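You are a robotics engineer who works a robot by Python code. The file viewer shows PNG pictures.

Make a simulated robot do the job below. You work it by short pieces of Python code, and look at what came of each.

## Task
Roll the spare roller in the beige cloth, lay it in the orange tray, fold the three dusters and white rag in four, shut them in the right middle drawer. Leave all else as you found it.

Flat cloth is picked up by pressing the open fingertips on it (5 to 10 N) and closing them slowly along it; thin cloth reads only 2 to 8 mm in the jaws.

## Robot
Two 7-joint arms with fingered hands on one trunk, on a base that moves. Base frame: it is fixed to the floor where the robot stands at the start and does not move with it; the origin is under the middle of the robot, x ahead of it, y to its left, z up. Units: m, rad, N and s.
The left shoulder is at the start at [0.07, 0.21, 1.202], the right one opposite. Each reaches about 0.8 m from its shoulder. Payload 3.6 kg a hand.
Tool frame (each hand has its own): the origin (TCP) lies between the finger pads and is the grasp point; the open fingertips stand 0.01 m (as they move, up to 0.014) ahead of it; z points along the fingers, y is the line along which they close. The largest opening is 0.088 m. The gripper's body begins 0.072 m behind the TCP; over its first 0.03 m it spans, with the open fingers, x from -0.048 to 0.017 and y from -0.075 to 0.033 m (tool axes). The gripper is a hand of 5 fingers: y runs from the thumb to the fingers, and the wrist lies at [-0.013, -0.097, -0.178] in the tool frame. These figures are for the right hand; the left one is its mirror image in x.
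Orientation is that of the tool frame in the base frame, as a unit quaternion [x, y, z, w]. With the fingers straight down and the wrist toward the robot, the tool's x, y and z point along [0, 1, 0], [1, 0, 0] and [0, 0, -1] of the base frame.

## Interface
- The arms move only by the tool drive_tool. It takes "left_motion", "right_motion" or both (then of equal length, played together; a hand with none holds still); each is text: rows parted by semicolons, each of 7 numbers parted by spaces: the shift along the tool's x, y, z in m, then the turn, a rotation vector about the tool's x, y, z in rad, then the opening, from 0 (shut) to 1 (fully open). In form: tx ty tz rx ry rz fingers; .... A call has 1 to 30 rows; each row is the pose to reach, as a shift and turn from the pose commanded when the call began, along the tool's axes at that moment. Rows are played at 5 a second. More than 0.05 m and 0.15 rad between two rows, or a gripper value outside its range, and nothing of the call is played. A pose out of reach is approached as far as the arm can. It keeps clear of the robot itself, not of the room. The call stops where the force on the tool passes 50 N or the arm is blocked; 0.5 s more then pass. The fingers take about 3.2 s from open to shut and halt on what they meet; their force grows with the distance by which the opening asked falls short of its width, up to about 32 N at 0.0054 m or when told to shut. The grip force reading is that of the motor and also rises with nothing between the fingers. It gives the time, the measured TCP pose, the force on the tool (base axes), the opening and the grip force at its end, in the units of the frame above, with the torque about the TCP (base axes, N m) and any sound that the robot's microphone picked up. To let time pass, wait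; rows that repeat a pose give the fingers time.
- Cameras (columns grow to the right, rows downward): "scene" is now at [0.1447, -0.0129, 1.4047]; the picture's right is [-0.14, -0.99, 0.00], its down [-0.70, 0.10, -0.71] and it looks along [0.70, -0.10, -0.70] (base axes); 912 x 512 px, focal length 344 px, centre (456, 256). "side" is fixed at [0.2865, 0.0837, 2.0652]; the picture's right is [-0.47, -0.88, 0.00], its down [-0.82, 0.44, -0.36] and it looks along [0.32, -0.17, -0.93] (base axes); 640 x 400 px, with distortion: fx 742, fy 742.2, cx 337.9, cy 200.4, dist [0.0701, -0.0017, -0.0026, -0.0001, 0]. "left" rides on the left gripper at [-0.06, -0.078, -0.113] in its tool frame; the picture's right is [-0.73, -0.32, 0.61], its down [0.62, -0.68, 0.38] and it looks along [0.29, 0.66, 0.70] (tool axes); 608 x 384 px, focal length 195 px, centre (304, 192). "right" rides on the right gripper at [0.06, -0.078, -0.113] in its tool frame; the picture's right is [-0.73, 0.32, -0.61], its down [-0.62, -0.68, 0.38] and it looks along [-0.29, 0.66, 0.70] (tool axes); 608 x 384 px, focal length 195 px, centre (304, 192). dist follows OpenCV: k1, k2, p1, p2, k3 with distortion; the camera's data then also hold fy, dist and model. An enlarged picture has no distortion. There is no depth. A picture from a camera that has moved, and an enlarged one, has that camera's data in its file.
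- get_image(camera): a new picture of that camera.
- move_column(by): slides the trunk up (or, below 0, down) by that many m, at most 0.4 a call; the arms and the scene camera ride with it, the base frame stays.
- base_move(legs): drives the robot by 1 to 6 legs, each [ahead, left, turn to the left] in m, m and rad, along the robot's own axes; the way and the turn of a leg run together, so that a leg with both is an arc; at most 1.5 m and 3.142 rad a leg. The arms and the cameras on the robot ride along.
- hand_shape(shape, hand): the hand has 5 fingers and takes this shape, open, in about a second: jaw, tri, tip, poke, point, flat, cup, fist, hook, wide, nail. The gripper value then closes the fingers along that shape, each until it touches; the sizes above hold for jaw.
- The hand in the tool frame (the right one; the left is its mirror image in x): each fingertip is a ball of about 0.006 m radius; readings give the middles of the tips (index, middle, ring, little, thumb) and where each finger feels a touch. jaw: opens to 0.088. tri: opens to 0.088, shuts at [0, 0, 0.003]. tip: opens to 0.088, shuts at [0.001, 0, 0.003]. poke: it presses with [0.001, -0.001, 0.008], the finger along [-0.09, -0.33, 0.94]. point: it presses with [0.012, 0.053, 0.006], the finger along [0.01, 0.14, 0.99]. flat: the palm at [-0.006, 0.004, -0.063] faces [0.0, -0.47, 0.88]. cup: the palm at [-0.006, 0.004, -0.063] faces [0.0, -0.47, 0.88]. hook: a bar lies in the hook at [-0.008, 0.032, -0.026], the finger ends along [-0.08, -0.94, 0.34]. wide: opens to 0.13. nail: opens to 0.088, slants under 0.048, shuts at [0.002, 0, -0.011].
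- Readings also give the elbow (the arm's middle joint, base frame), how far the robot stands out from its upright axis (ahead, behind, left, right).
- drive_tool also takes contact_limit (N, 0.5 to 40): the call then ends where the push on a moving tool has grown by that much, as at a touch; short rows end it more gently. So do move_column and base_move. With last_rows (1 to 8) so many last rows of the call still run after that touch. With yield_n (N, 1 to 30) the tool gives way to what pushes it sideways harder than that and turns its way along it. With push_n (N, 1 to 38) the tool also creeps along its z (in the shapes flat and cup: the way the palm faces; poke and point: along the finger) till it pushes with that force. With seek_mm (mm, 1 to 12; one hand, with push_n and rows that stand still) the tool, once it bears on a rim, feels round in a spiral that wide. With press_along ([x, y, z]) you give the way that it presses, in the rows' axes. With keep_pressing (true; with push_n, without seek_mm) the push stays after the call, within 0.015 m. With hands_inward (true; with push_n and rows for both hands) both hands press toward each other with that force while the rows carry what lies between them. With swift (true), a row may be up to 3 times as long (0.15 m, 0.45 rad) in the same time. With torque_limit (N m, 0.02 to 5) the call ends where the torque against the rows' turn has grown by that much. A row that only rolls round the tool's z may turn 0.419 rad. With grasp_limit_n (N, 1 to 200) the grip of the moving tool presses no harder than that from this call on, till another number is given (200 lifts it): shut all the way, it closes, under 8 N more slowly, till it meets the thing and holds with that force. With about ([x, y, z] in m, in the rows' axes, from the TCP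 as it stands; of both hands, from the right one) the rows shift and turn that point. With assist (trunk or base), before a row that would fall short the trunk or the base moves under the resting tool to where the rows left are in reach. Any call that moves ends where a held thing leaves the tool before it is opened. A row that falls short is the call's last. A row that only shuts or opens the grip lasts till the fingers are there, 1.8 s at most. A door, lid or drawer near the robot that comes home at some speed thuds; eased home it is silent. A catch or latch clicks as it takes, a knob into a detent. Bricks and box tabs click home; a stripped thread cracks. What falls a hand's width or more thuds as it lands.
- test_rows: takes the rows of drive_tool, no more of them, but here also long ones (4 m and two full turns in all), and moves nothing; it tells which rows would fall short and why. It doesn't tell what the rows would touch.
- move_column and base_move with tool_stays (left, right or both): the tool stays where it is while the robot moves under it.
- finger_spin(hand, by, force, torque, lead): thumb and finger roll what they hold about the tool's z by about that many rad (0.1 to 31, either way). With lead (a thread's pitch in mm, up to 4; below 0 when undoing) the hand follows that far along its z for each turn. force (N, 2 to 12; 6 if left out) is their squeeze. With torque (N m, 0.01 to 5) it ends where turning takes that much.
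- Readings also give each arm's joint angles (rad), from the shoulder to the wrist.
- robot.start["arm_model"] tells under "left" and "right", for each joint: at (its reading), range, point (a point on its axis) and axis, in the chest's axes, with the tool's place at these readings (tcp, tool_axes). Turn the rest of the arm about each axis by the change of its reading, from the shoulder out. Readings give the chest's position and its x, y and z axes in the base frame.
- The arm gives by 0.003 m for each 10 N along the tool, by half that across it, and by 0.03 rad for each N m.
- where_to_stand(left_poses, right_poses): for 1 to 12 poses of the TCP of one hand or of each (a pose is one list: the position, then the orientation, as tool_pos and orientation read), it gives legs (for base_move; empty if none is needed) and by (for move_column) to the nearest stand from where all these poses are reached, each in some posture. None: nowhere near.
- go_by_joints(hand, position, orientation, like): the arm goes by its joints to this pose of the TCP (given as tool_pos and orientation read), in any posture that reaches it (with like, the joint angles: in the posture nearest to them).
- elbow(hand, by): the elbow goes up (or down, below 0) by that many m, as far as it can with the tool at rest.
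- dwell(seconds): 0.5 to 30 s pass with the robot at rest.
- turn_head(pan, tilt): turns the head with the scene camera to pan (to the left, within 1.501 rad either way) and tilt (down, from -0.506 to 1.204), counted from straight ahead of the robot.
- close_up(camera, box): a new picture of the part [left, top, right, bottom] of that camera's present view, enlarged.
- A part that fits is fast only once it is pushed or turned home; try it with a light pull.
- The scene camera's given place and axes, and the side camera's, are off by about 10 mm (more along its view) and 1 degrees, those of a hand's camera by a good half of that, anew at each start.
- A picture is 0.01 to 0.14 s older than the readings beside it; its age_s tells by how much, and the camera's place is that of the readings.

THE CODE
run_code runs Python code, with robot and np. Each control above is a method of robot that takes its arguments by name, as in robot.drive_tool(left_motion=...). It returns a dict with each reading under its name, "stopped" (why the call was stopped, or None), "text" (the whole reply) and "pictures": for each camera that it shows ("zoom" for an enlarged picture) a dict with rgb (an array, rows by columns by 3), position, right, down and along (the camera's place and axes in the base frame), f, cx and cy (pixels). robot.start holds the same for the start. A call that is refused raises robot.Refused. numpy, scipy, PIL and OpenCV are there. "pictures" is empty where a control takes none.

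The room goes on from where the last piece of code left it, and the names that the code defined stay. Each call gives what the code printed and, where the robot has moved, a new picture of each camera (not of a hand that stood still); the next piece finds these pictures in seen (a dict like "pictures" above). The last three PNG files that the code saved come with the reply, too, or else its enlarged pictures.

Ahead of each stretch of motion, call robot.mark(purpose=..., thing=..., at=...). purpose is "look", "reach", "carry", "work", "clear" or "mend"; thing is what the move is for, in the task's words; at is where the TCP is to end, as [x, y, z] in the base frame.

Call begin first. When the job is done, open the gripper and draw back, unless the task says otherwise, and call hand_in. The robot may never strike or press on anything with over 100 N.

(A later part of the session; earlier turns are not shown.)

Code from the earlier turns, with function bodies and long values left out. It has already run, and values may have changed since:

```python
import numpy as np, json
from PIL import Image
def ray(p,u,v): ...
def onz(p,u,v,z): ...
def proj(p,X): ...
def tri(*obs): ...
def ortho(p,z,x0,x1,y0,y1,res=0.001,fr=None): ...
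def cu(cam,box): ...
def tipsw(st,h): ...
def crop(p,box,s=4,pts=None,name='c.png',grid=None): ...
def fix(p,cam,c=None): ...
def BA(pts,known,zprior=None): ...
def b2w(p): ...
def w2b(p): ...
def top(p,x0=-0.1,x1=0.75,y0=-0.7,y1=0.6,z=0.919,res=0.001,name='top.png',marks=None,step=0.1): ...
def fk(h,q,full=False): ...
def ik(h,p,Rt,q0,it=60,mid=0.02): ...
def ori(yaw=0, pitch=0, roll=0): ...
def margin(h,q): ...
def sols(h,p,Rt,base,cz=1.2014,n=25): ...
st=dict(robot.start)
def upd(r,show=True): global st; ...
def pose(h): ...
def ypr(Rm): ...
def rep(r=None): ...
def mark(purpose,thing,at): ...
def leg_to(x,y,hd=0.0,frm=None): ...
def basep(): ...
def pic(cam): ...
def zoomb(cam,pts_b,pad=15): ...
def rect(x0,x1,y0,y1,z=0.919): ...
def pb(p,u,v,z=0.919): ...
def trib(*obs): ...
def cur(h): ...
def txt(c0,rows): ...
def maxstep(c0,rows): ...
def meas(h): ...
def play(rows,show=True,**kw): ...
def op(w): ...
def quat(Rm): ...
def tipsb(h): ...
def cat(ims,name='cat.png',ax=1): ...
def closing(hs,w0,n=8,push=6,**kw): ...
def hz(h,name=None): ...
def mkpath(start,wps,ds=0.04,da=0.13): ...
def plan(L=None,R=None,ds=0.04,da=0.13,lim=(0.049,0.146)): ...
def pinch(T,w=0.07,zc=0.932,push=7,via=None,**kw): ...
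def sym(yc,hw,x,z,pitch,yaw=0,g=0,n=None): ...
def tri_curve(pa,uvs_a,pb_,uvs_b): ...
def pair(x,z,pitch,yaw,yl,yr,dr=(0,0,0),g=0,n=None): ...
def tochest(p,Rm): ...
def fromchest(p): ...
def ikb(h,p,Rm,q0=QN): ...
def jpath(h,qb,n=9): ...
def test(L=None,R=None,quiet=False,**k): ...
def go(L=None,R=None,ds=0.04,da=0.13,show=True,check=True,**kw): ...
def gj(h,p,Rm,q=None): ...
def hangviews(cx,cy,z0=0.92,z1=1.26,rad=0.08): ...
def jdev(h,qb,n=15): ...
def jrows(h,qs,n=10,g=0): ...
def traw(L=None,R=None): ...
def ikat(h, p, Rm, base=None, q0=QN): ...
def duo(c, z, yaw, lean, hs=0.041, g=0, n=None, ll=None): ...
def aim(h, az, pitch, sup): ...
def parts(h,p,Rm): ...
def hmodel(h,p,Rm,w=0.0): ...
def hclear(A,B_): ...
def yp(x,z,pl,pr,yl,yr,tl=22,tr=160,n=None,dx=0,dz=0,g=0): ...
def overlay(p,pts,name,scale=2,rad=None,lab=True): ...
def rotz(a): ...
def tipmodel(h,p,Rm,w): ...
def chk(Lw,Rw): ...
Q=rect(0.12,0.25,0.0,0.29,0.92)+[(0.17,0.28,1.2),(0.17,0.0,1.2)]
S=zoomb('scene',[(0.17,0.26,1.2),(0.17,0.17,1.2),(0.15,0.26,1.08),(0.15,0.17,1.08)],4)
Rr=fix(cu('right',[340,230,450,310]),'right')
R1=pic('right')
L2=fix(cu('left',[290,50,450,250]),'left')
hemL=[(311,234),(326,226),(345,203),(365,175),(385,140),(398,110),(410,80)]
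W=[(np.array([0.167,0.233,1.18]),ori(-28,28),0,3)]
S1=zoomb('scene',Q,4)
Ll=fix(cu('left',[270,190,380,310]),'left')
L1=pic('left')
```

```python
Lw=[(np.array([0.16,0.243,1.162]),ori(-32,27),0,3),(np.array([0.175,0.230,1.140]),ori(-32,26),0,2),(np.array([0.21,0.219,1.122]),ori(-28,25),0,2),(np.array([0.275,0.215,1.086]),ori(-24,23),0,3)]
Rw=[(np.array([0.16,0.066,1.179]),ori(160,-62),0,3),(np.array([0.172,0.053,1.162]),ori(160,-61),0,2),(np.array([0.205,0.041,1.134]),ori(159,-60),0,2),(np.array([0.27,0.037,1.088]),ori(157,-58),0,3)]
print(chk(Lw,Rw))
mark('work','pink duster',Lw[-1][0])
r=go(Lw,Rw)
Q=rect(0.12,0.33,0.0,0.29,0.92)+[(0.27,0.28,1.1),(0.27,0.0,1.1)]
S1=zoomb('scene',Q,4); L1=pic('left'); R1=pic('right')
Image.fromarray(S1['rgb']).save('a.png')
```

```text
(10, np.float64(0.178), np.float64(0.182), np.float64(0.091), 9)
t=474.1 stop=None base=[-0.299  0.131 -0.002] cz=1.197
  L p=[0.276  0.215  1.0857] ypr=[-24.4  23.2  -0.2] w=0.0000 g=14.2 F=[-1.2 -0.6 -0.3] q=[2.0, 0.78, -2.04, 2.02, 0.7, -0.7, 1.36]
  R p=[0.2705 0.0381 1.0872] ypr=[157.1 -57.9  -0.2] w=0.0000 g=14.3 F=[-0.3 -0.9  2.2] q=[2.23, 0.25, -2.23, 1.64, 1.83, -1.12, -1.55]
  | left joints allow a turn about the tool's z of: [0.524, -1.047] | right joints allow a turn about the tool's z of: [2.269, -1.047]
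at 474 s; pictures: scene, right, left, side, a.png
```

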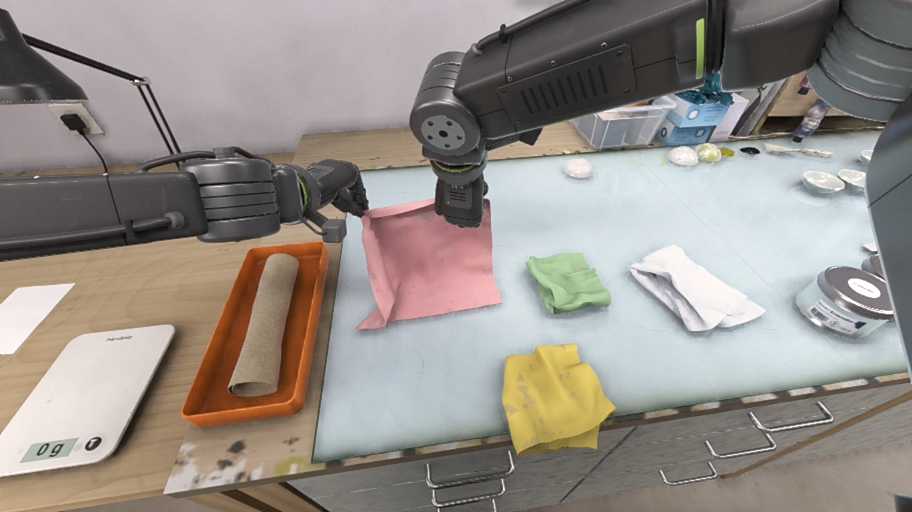

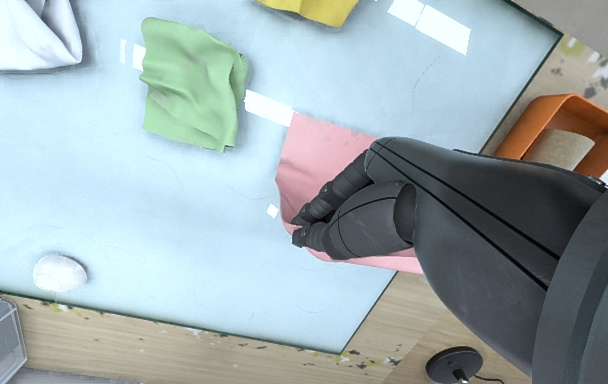

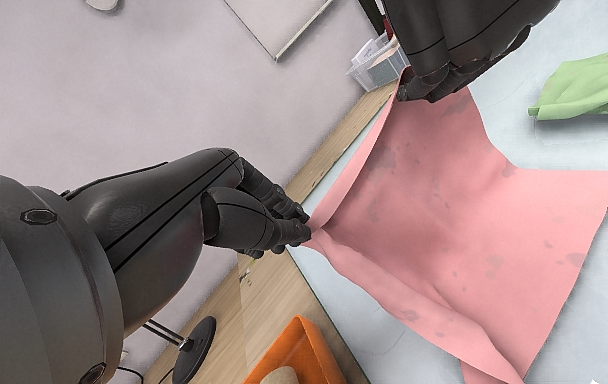

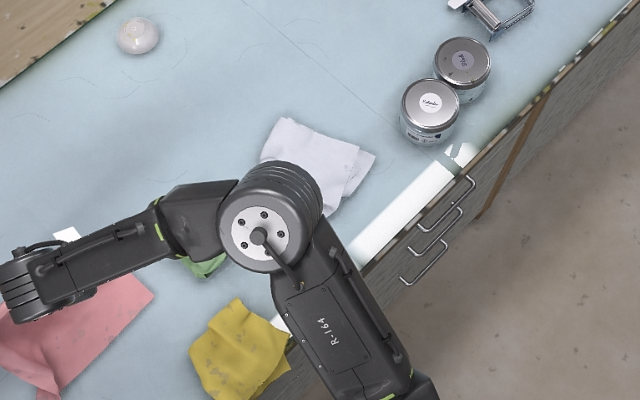

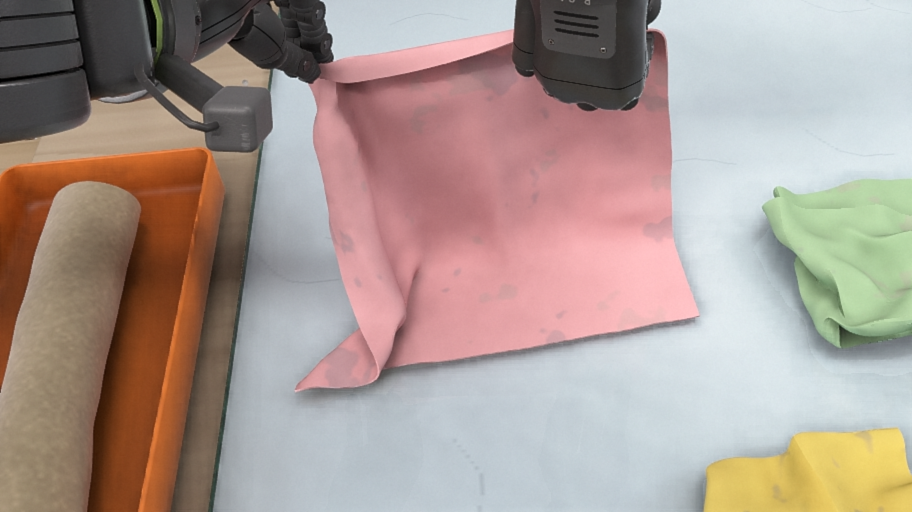

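```python
Z=rect(0.16,0.32,0.15,0.28,0.92)+[(0.27,0.24,1.08)]
S2=zoomb('scene',Z,3); Sd=fix(cu('side',[0,290,100,400]),'side'); Ll=fix(cu('left',[290,210,590,384]),'left')
Image.fromarray(S2['rgb']).resize((1368,768)).save('a.png'); Image.fromarray(Sd['rgb']).resize((1280,794)).save('b.png'); Image.fromarray(Ll['rgb']).resize((1216,768)).save('c.png')
print('C',pb(S1,295,391,0.923),'B',pb(S1,699,317,0.921),'ridge foot',pb(S1,380,372,0.923))
```

```text
C [0.1811 0.2496 0.923 ] B [0.2006 0.0045 0.921 ] ridge foot [0.1871 0.2007 0.923 ]
at 474 s; pictures: a.png, b.png, c.png
```

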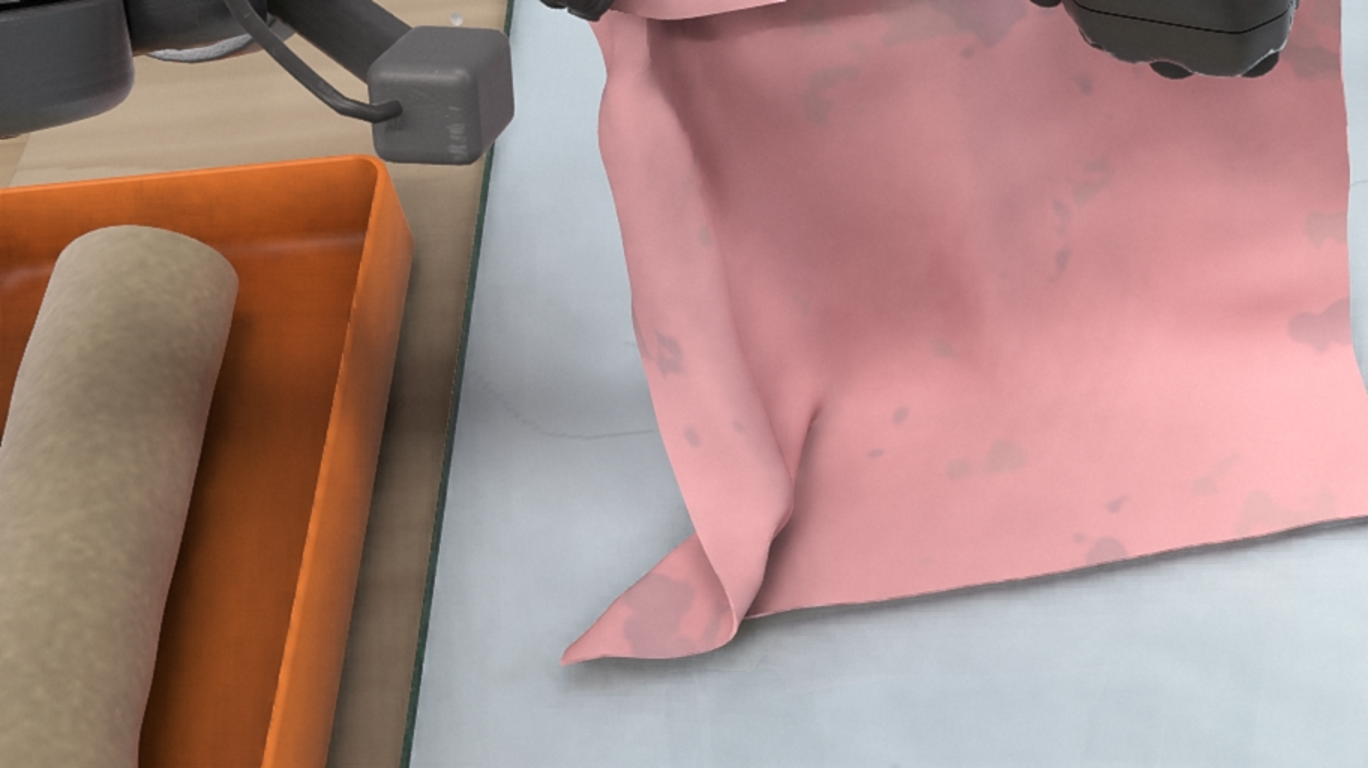

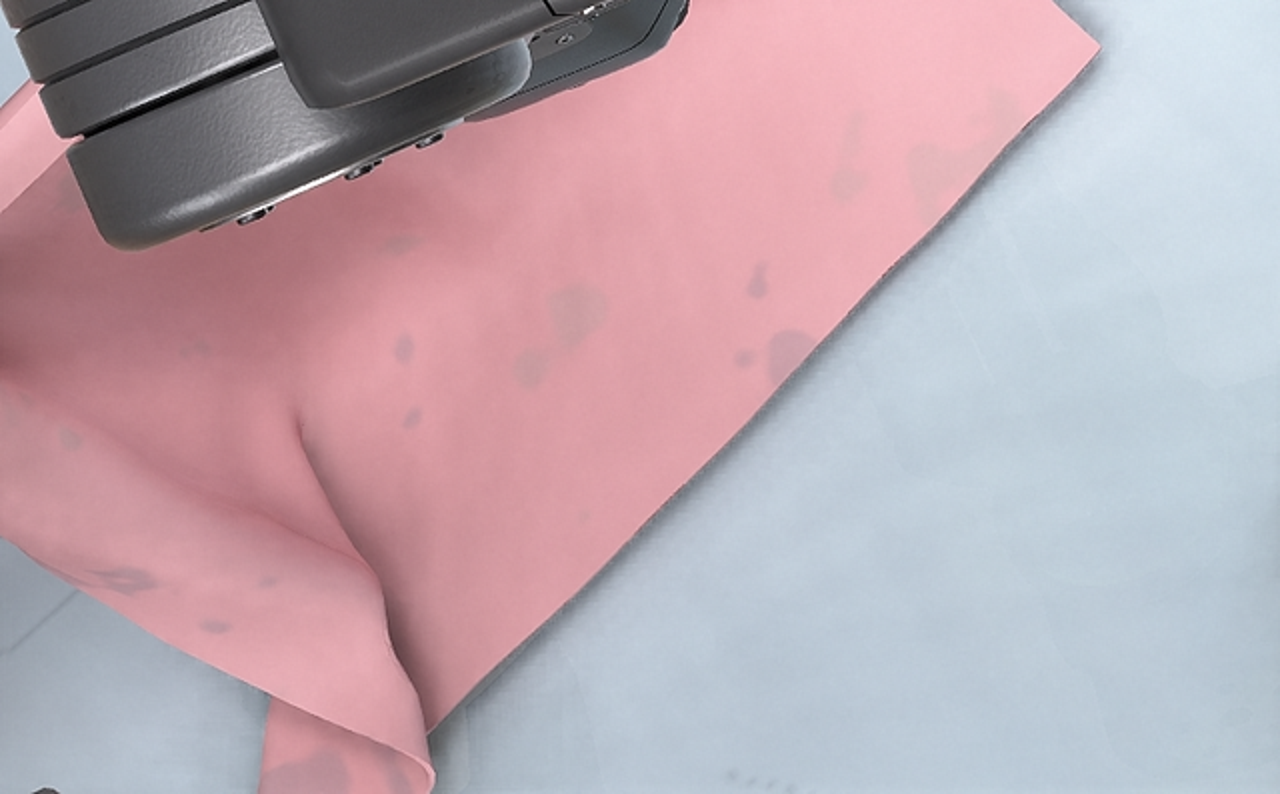

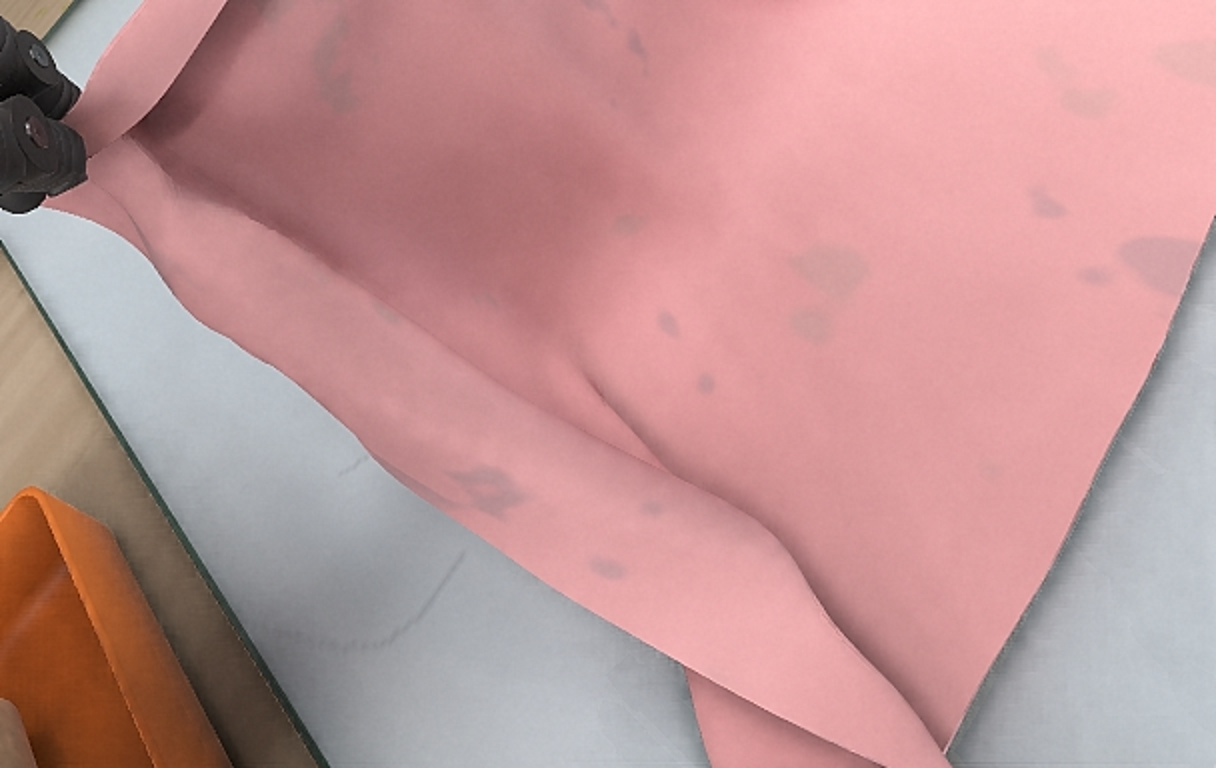

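```python
Lw=[(np.array([0.345,0.22,1.045]),ori(-20,20),0),(np.array([0.395,0.222,1.0]),ori(-16,18),0)]
Rw=[(np.array([0.345,0.04,1.045]),ori(154,-55),0),(np.array([0.395,0.041,1.0]),ori(150,-52),0)]
print(chk(Lw,Rw))
mark('work','pink duster',Lw[-1][0])
r=go(Lw,Rw)
Q=rect(0.16,0.42,0.0,0.29,0.92)+[(0.4,0.28,1.02),(0.4,0.0,1.02)]
S1=zoomb('scene',Q,4); Sd=fix(cu('side',[0,200,200,400]),'side')
Image.fromarray(S1['rgb']).save('a.png'); Image.fromarray(Sd['rgb']).save('b.png')
```

```text
(5, np.float64(0.178), np.float64(0.181), np.float64(0.08), 4)
t=475.6 stop=None base=[-0.298  0.131 -0.002] cz=1.197
  L p=[0.3942 0.2209 1.0005] ypr=[-16.2  17.7  -0. ] w=0.0000 g=14.0 F=[ 0.3 -3.  -0.6] q=[1.79, 0.47, -2.11, 1.41, 0.84, -0.53, 1.28]
  R p=[0.3948 0.0411 1.0001] ypr=[150.  -52.1   0.2] w=0.0000 g=14.4 F=[-0.7  1.3  1.8] q=[1.73, -0.04, -2.15, 0.64, 1.9, -1.26, -1.98]
  | left joints allow a turn about the tool's z of: [0.175, -0.873] | right joints allow a turn about the tool's z of: [1.047, -0.175]
at 476 s; pictures: scene, right, left, side, a.png, b.png
```

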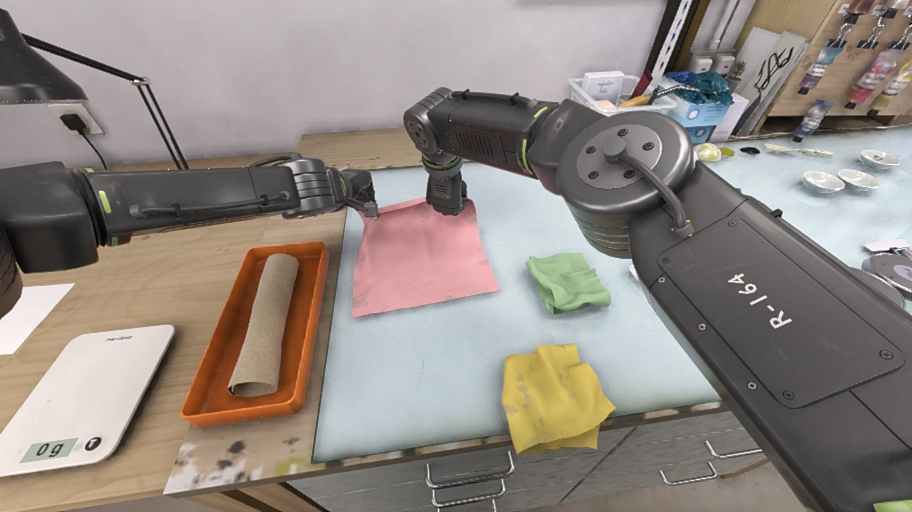

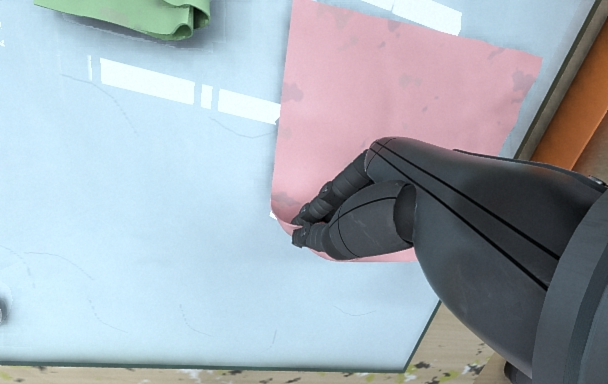

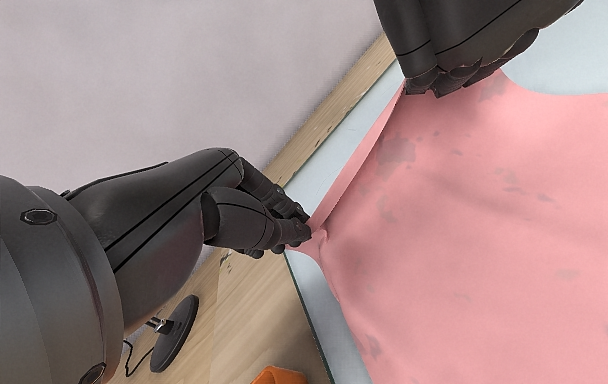

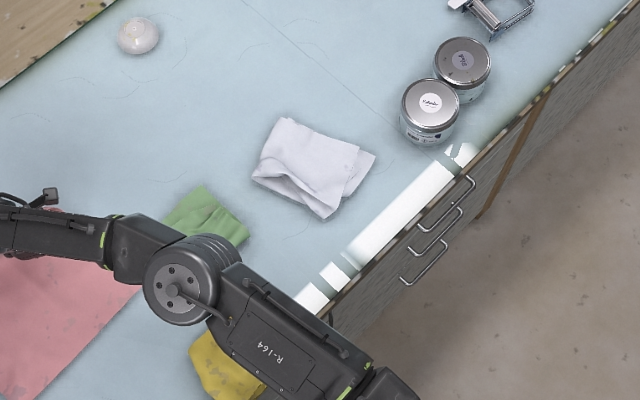

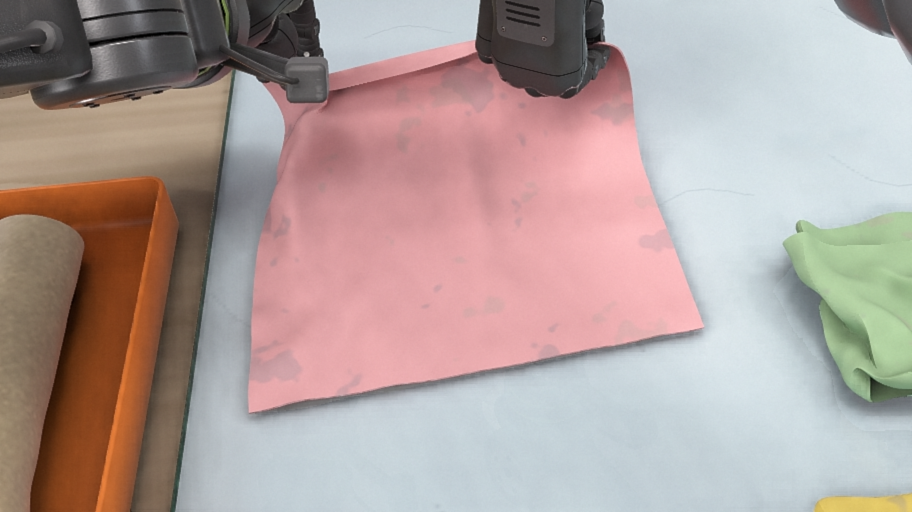

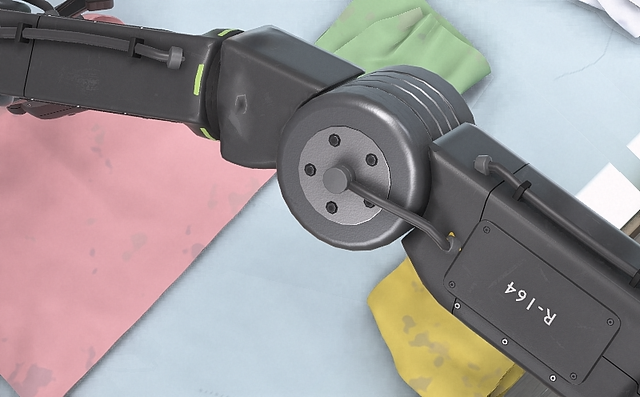

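```python
R1=pic('right')
Bc=pb(S1,703,328,0.921); Cc=pb(S1,249,413,0.921); print(Bc,Cc,np.linalg.norm(Bc-Cc))
print(pb(R1,541,60,0.921), pb(R1,294,1,0.921),pb(R1,283,100,0.921), pb(S1,670,235,0.921),pb(S1,256,280,0.921))
h=hz('right'); Image.fromarray(h['rgb']).resize((1216,768)).save('a.png')
h=hz('left'); Image.fromarray(h['rgb']).resize((1216,768)).save('b.png')
```

```text
[0.2283 0.003  0.921 ] [0.2068 0.256  0.921 ] 0.2539217155122712
[0.2087 0.2564 0.921 ] [0.2314 0.0049 0.921 ] [0.3063 0.0102 0.921 ] [0.3038 0.0062 0.921 ] [0.3035 0.2586 0.921 ]
at 476 s; pictures: a.png, b.png
```

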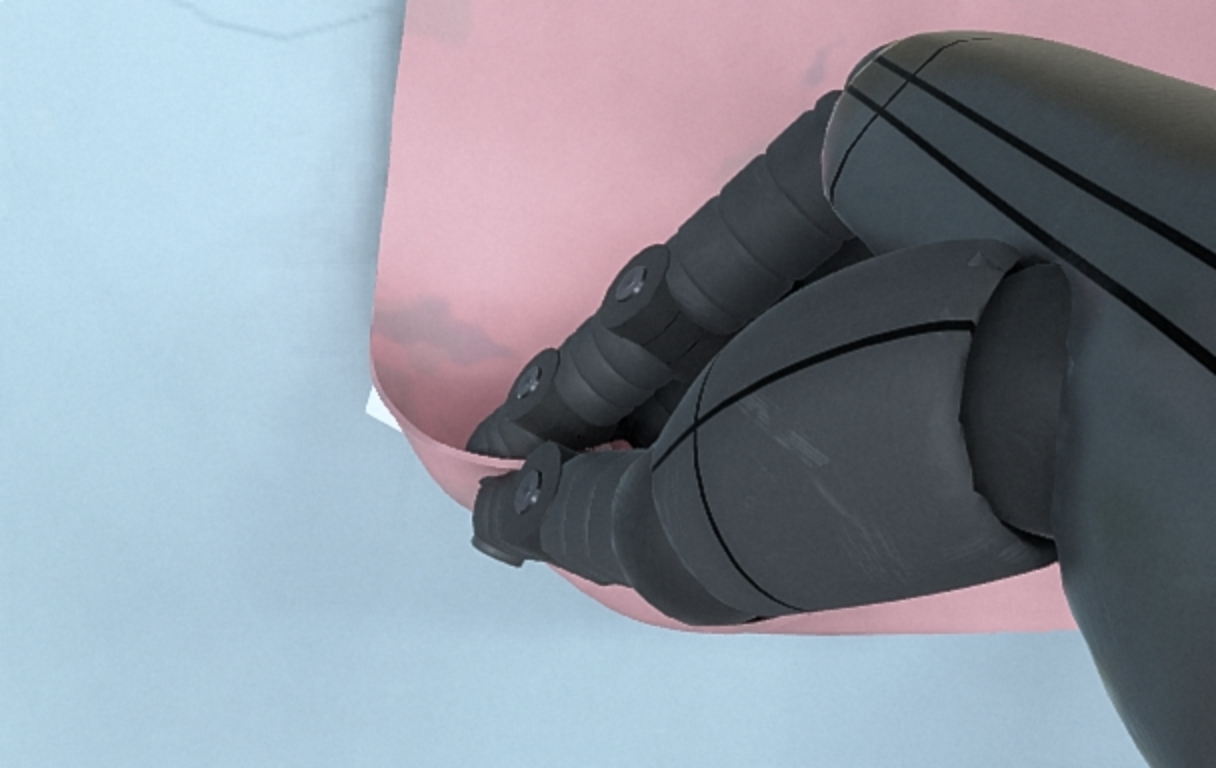

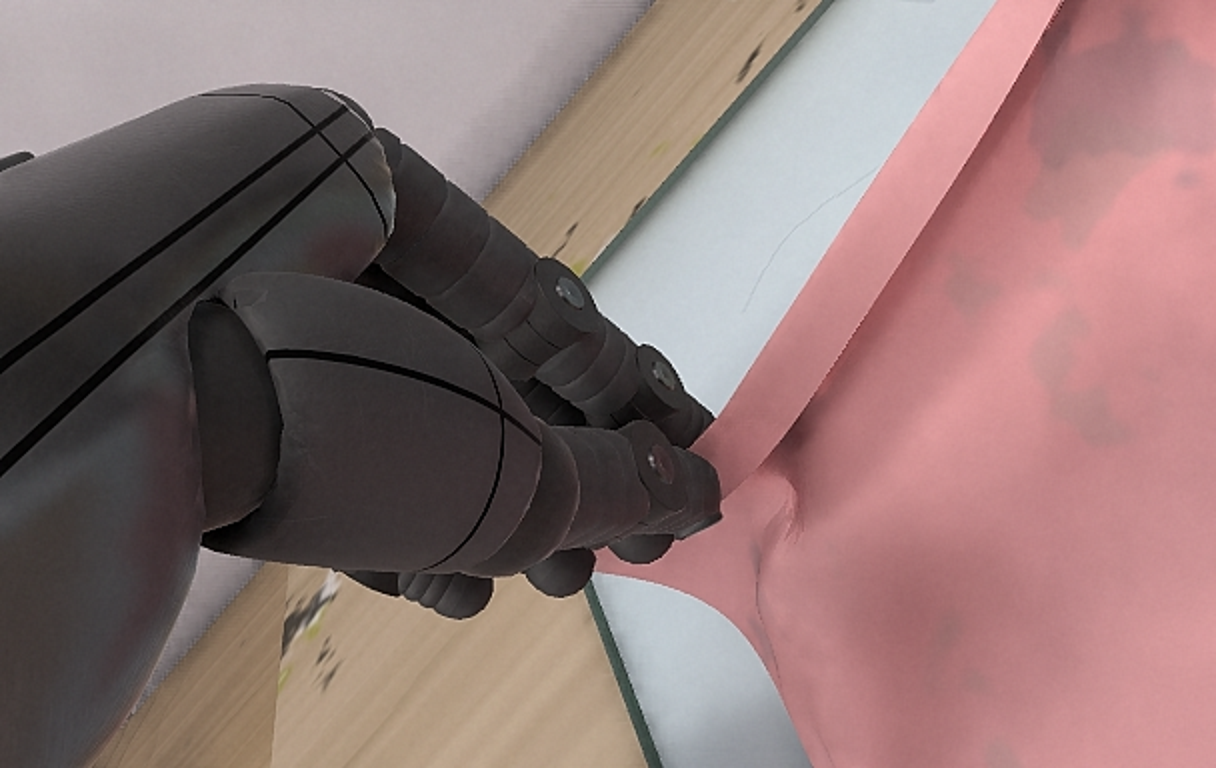

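```python
Bc=np.array([0.230,0.004]); u=np.array([0.996,0.087]); t=np.array([-0.087,0.996])
def P_(a,b,z): return np.r_[Bc+a*u+b*t,z]
Lw=[(P_(0.122,0.200,1.018),ori(-14,24),0),(P_(0.066,0.200,1.0),ori(-12,30),0),(P_(0.027,0.200,0.964),ori(-10,35),0),(P_(0.014,0.200,0.945),ori(-10,36),0,2)]
Rw=[(P_(0.125,0.023,1.018),ori(151,-53),0),(P_(0.069,0.023,1.0),ori(151,-53),0),(P_(0.030,0.023,0.966),ori(150,-52),0),(P_(0.017,0.023,0.948),ori(150,-52),0,2)]
print(chk(Lw,Rw))
mark('work','pink duster',Lw[-1][0])
r=go(Lw,Rw)
Q=rect(0.18,0.38,-0.01,0.29,0.92)
S1=zoomb('scene',Q,4); Image.fromarray(S1['rgb']).save('a.png')
Image.fromarray(hz('left')['rgb']).resize((1216,768)).save('b.png'); Image.fromarray(hz('right')['rgb']).resize((1216,768)).save('c.png')
```

```text
(8, np.float64(0.177), np.float64(0.178), np.float64(0.085), 0)
t=477.9 stop=None base=[-0.299  0.13  -0.002] cz=1.197
  L p=[0.2263 0.2042 0.9435] ypr=[-9.9 36.2  0.3] w=0.0000 g=13.9 F=[-0.1 -3.   0. ] q=[1.46, 0.67, -2.06, 2.15, -0.19, -1.32, 1.92]
  R p=[0.2451 0.0274 0.9476] ypr=[149.9 -52.1  -0.2] w=0.0000 g=13.8 F=[-0.8  1.3  1.6] q=[1.9, 0.29, -2.21, 1.67, 1.58, -1.08, -1.28]
  | left joints allow a turn about the tool's z of: [3.491, -0.175] | right joints allow a turn about the tool's z of: [2.094, -1.047]
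at 478 s; pictures: scene, right, left, side, a.png, b.png, c.png
```

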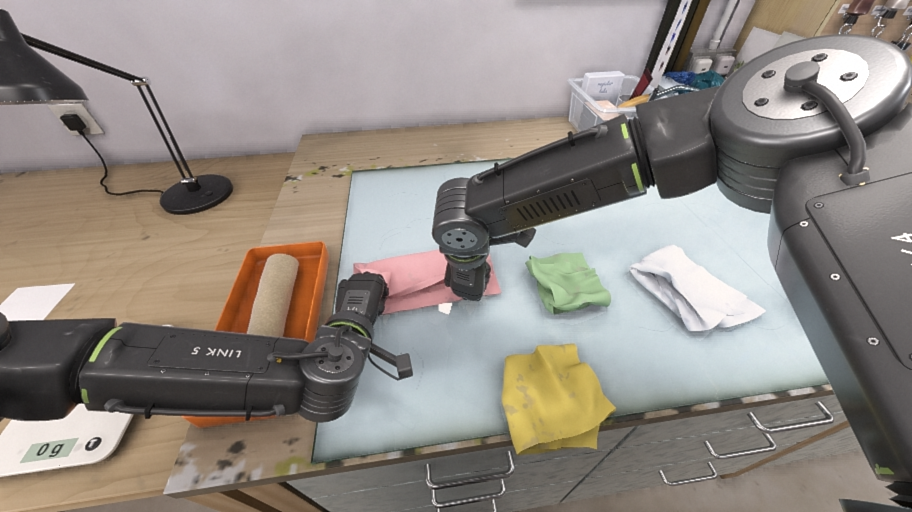

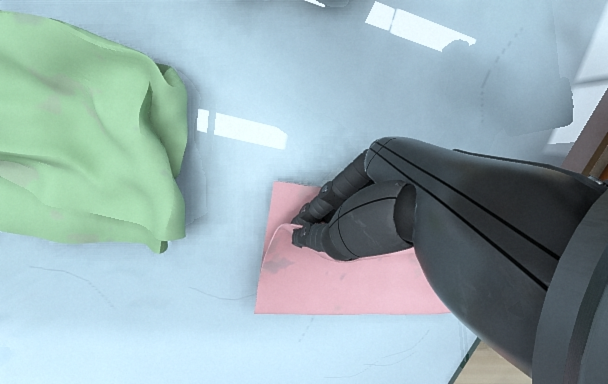

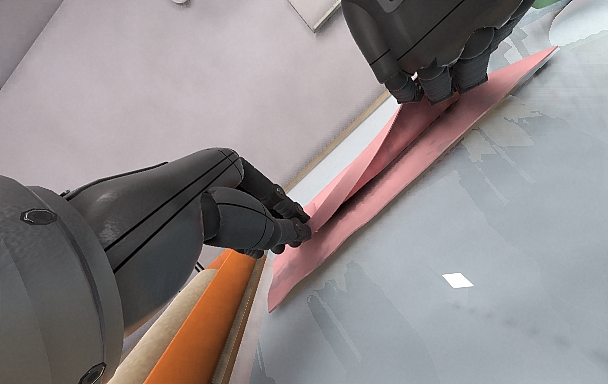

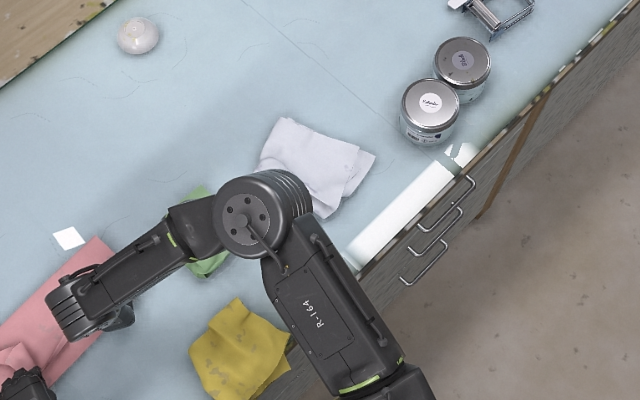

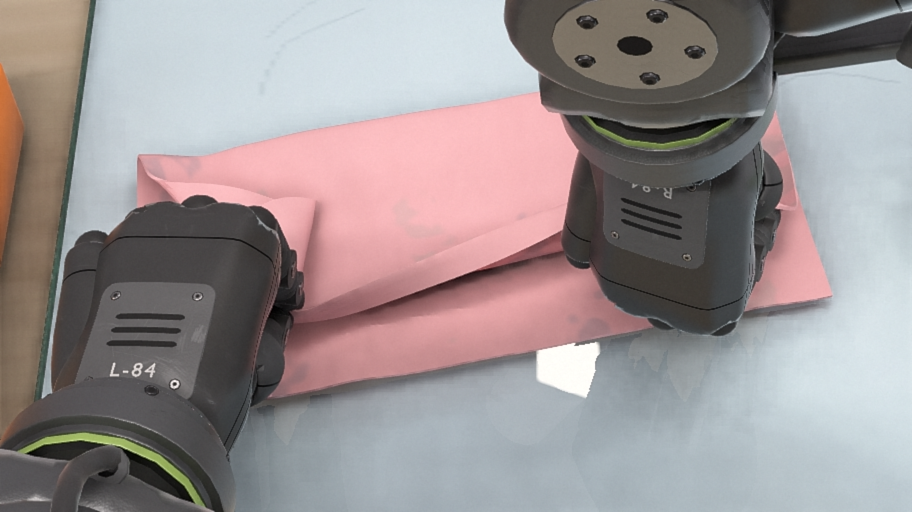

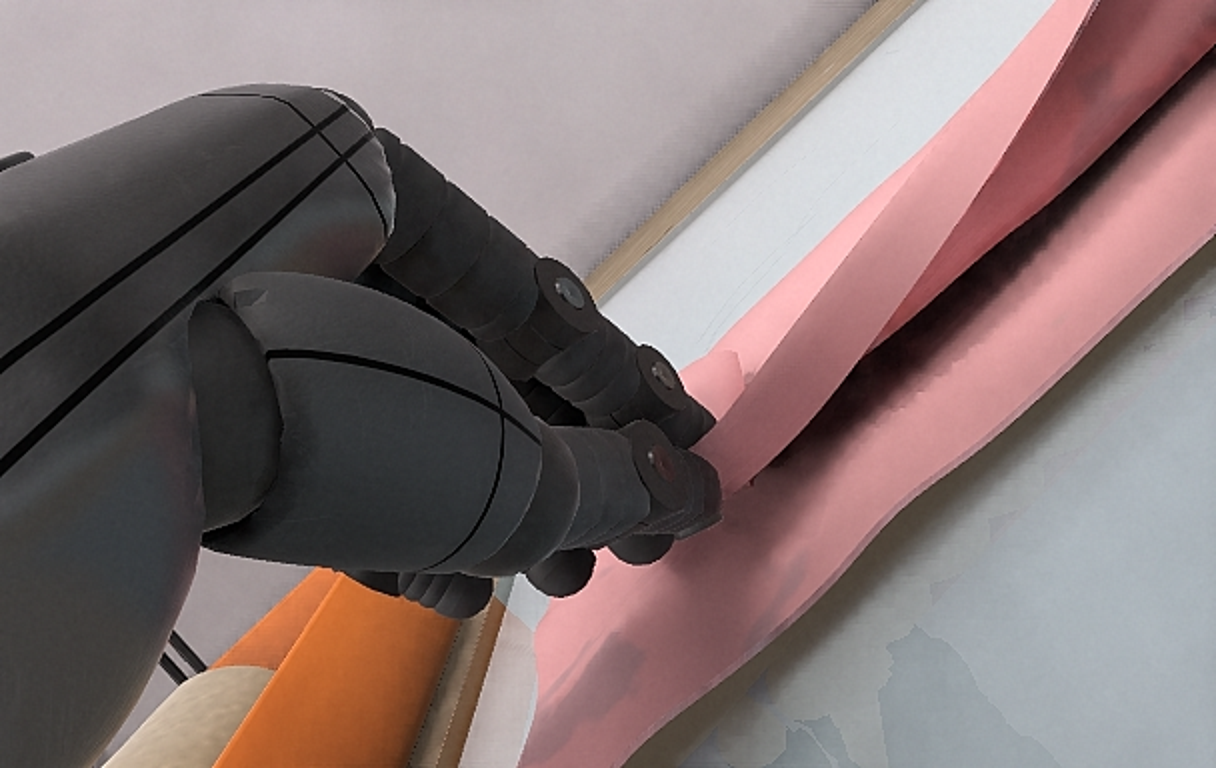

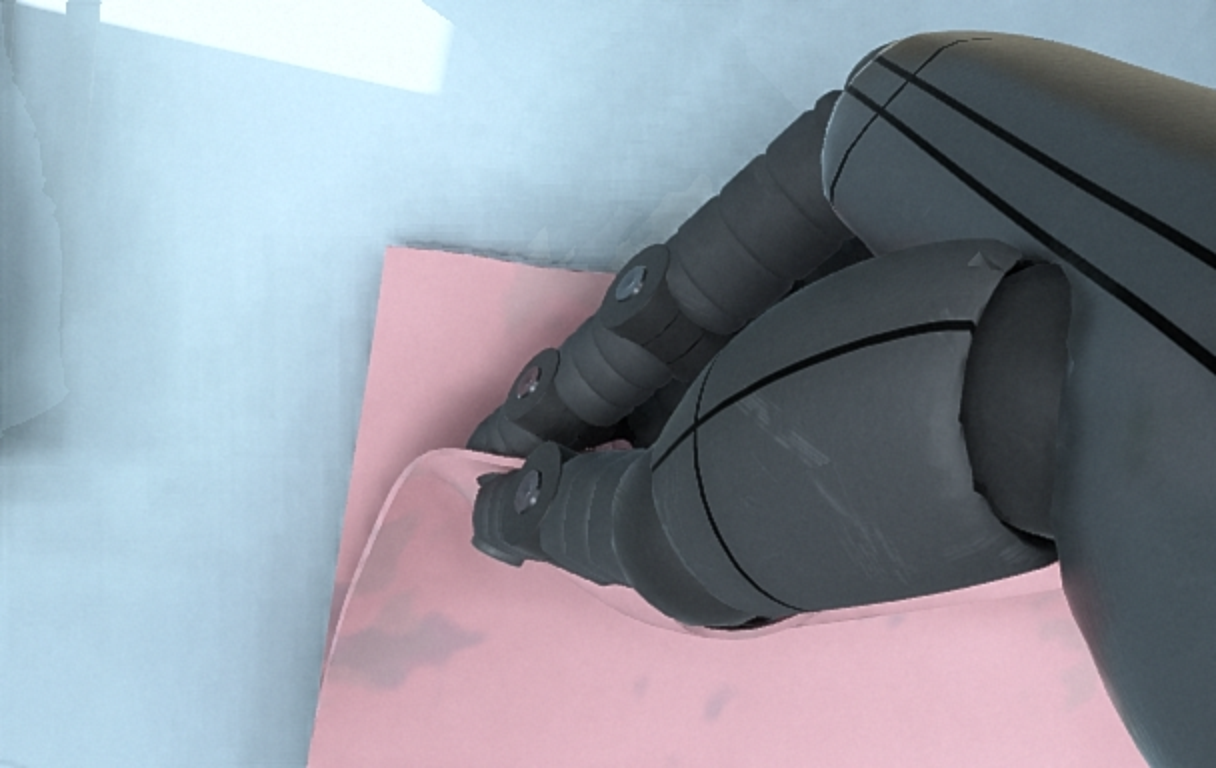

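```python
Sd=fix(cu('side',[0,320,70,400]),'side'); Image.fromarray(Sd['rgb']).save('a.png')
S2=zoomb('scene',rect(0.22,0.34,0.17,0.28,0.93),2); Image.fromarray(S2['rgb']).save('b.png')
print(tipsb('left').round(3), st['left_fingertips'])
print(pb(S1,315,200,0.935),pb(S1,138,155,0.925),pb(S1,830,296,0.921),pb(S1,778,115,0.925), pb(S1,540,92,0.925),pb(S1,300,132,0.925))
```

```text
[[0.231 0.199 0.943]
 [0.226 0.213 0.94 ]
 [0.23  0.226 0.943]
 [0.226 0.24  0.952]
 [0.226 0.204 0.94 ]] [[-0.0047, 0.0045, 0.0038], [0.0087, -0.0039, 0.0019], [0.0224, -0.0002, 0.0002], [0.0357, -0.0001, -0.0098], [-0.0006, -0.002, 0.003]]
[0.2865 0.1892 0.935 ] [0.3311 0.2609 0.925 ] [0.2225 0.0012 0.921 ] [0.3154 0.0013 0.925 ] [0.3435 0.0967 0.925 ] [0.3346 0.1962 0.925 ]
at 478 s; pictures: a.png, b.png
```

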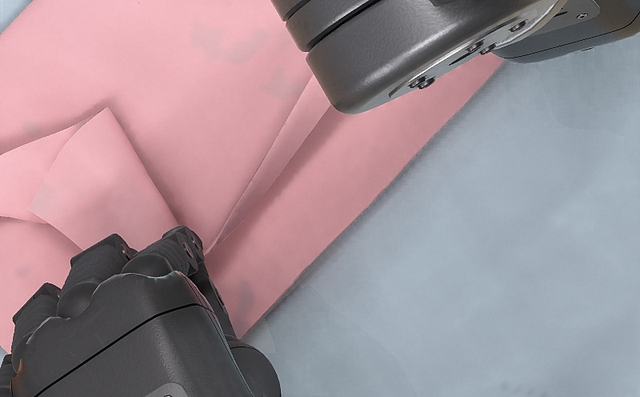

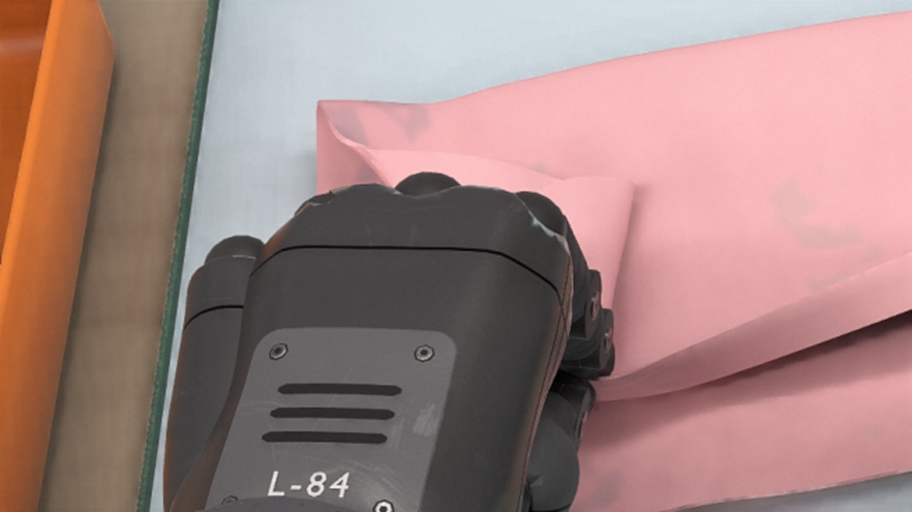

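```python
pl,Rl=meas('left')[:2]; pr,Rr_=meas('right')[:2]; U=np.r_[u,0]; g=op(0.02)
pl=P_(0.005,0.198,0.944); pr=P_(0.008,0.022,0.948); Rl=ori(-10,36); Rr_=ori(150,-52)
mark('clear','pink duster',pl-0.04*U)
r=go([(pl,Rl,0,1),(pl,Rl,g,1)],[(pr,Rr_,0,1),(pr,Rr_,g,1)],show=False); print(st['left_width'],st['right_width'])
r=go([(pl-0.04*U+[0,0,0.006],Rl,g,3)],[(pr-0.04*U+[0,-0.008,0.008],Rr_,g,3)])
Q=rect(0.18,0.38,-0.01,0.29,0.92)
S1=zoomb('scene',Q,4); Image.fromarray(S1['rgb']).save('a.png')
Sd=fix(cu('side',[0,220,130,400]),'side'); Image.fromarray(Sd['rgb']).save('b.png')
```

```text
0.021 0.0204
t=480.8 stop=None base=[-0.299  0.13  -0.002] cz=1.198
  L p=[0.1773 0.1982 0.9504] ypr=[-9.8 36.2 -0.3] w=0.0204 g=0.1 F=[-0.4 -0.1  0.1] q=[1.15, 0.76, -1.77, 2.31, -0.29, -1.41, 1.67]
  R p=[0.1963 0.0154 0.9562] ypr=[150.5 -51.8   0.5] w=0.0202 g=0.1 F=[-0.3 -1.4  1.6] q=[1.97, 0.36, -2.23, 1.9, 1.53, -1.09, -1.14]
  | left joints allow a turn about the tool's z of: [1.745, 0.0] | right joints allow a turn about the tool's z of: [1.92, -1.222]
at 481 s; pictures: scene, right, left, side, a.png, b.png
```

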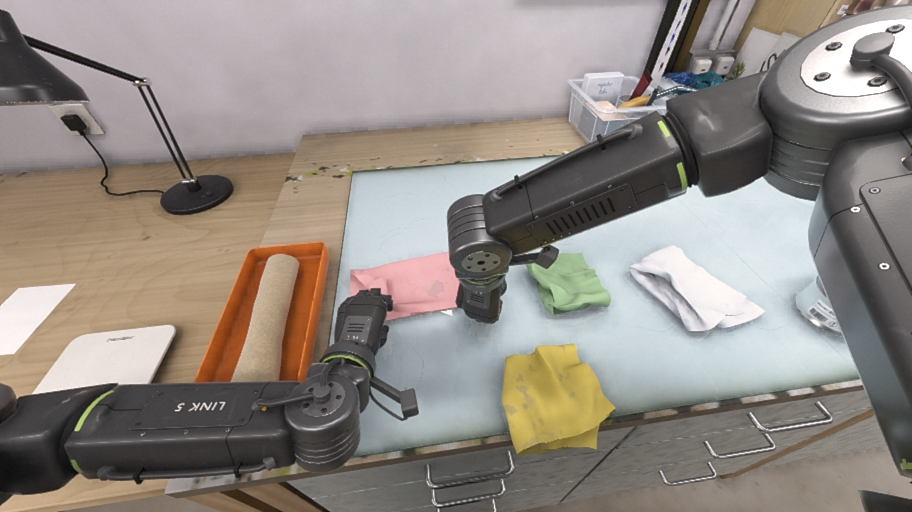

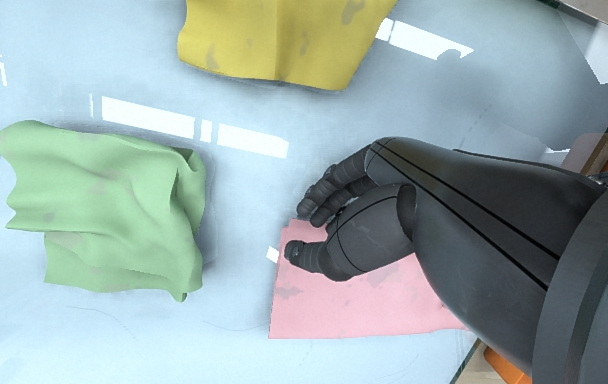

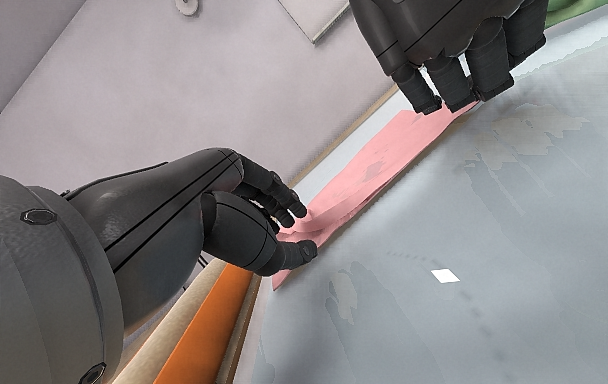

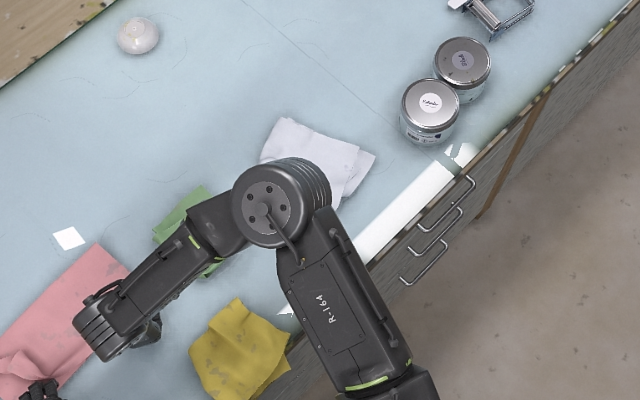

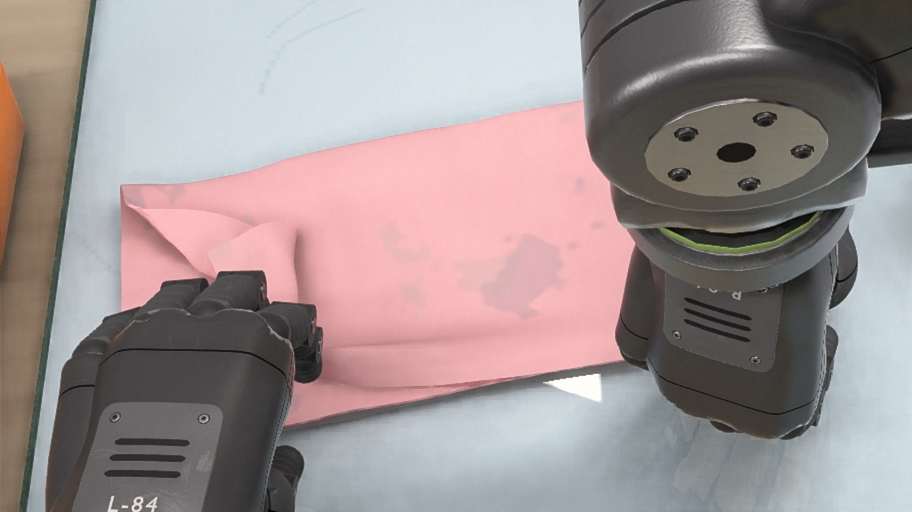

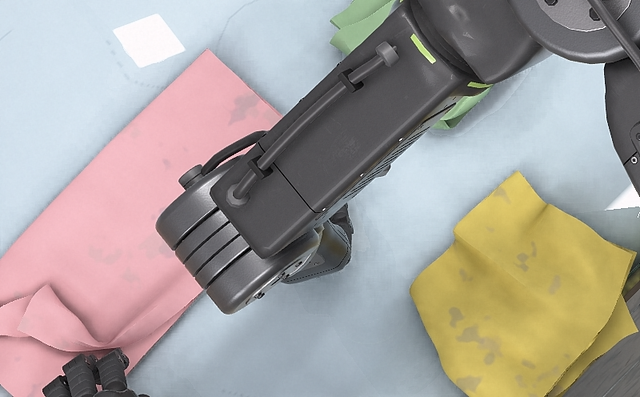

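```python
R1=hz('right'); R0f=pic('right')
k1=pb(Sd,208,48,0.925); print('crease right',k1, pb(R0f,268,338,0.925),'A',pb(R0f,282,228,0.924),'B',pb(R0f,287,220,0.921),'crease left',pb(S1,121,185,0.925),'hem',pb(S1,290,427,0.921),pb(S1,620,360,0.921))
Ar=pb(R0f,282,228,0.924)[:2]; Kr=pb(R0f,268,338,0.925)[:2]
th0=8.0
def sp(c,th,b,z,a=0):   # point on the strip: b from its right end
    tt=np.array([-np.sin(np.radians(th)),np.cos(np.radians(th))]); uu=np.array([tt[1],-tt[0]])
    return np.r_[np.array(c)+(b-0.127)*tt+a*uu,z]
e0=(Ar+Kr)/2; c0=e0+0.127*np.array([-np.sin(np.radians(th0)),np.cos(np.radians(th0))]); print(c0)
c1=np.array([0.252,0.16]); zp=0.933
def rotwp(s,n=None):
    c=c0+(c1-c0)*s; th=th0+(-90-th0)*s; t_=() if n is None else (n,)
    return (sp(c,th,0.168,zp,0.005),ori(-2-82*s,0),0)+t_,(sp(c,th,0.06,zp),ori(88-76*s,0),0)+t_
L0w,R0w=rotwp(0)
La=[(np.array([0.19,0.195,0.995]),ori(-8,22),op(0.01)),(L0w[0]+[0,0,0.04],L0w[1],0),(L0w[0]+[0,0,0.006],L0w[1],0,2)]
Ra=[(np.array([0.205,0.02,1.0]),ori(125,-28),op(0.01)),(R0w[0]+[0,0,0.04],R0w[1],0),(R0w[0]+[0,0,0.006],R0w[1],0,2)]
ws=[rotwp(s) for s in np.linspace(0,1,6)[1:]]
print(chk(La+[w[0] for w in ws],Ra+[w[1] for w in ws]),test(La+[w[0] for w in ws],Ra+[w[1] for w in ws]))
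print(L0w[0],R0w[0],ws[-1][0][0],ws[-1][1][0])
```

```text
crease right [0.337 0.011 0.925] [0.3414 0.0134 0.925 ] A [0.2136 0.0036 0.924 ] B [0.2068 0.0068 0.921 ] crease left [0.3152 0.2666 0.925 ] hem [0.1931 0.2008 0.921 ] [0.2048 0.0828 0.921 ]
[0.2598 0.1343]
30 rows: left hand would fall short: row 5, 6, 7, 8, 9, 10, 11, 12, 13, 14, 15, 16, 17, 18, 19, 20, 21, 22, 23, 24, 25, 26, 27, 28, 29, 30 (row 5: the arm would meet the robot's body; short by 0.005 m and 0.052 rad; another posture of the arm reaches the last pose; with assist the robot looks for a place from which the rows are in reach) | right hand would fall short: row 30 (row 30: the arm would meet the other arm; short by 0.004 m and 0.035 rad; another posture of the arm reaches the last pose; with assist the robot looks for a place from which the rows are in reach)
(30, np.float64(0.107), np.float64(0.183), np.float64(0.046), 28) False
[0.2591 0.1756 0.933 ] [0.2692 0.0679 0.933 ] [0.293 0.155 0.933] [0.185 0.16  0.933]
at 481 s; pictures: scene, side, 1183_zoom.png
```

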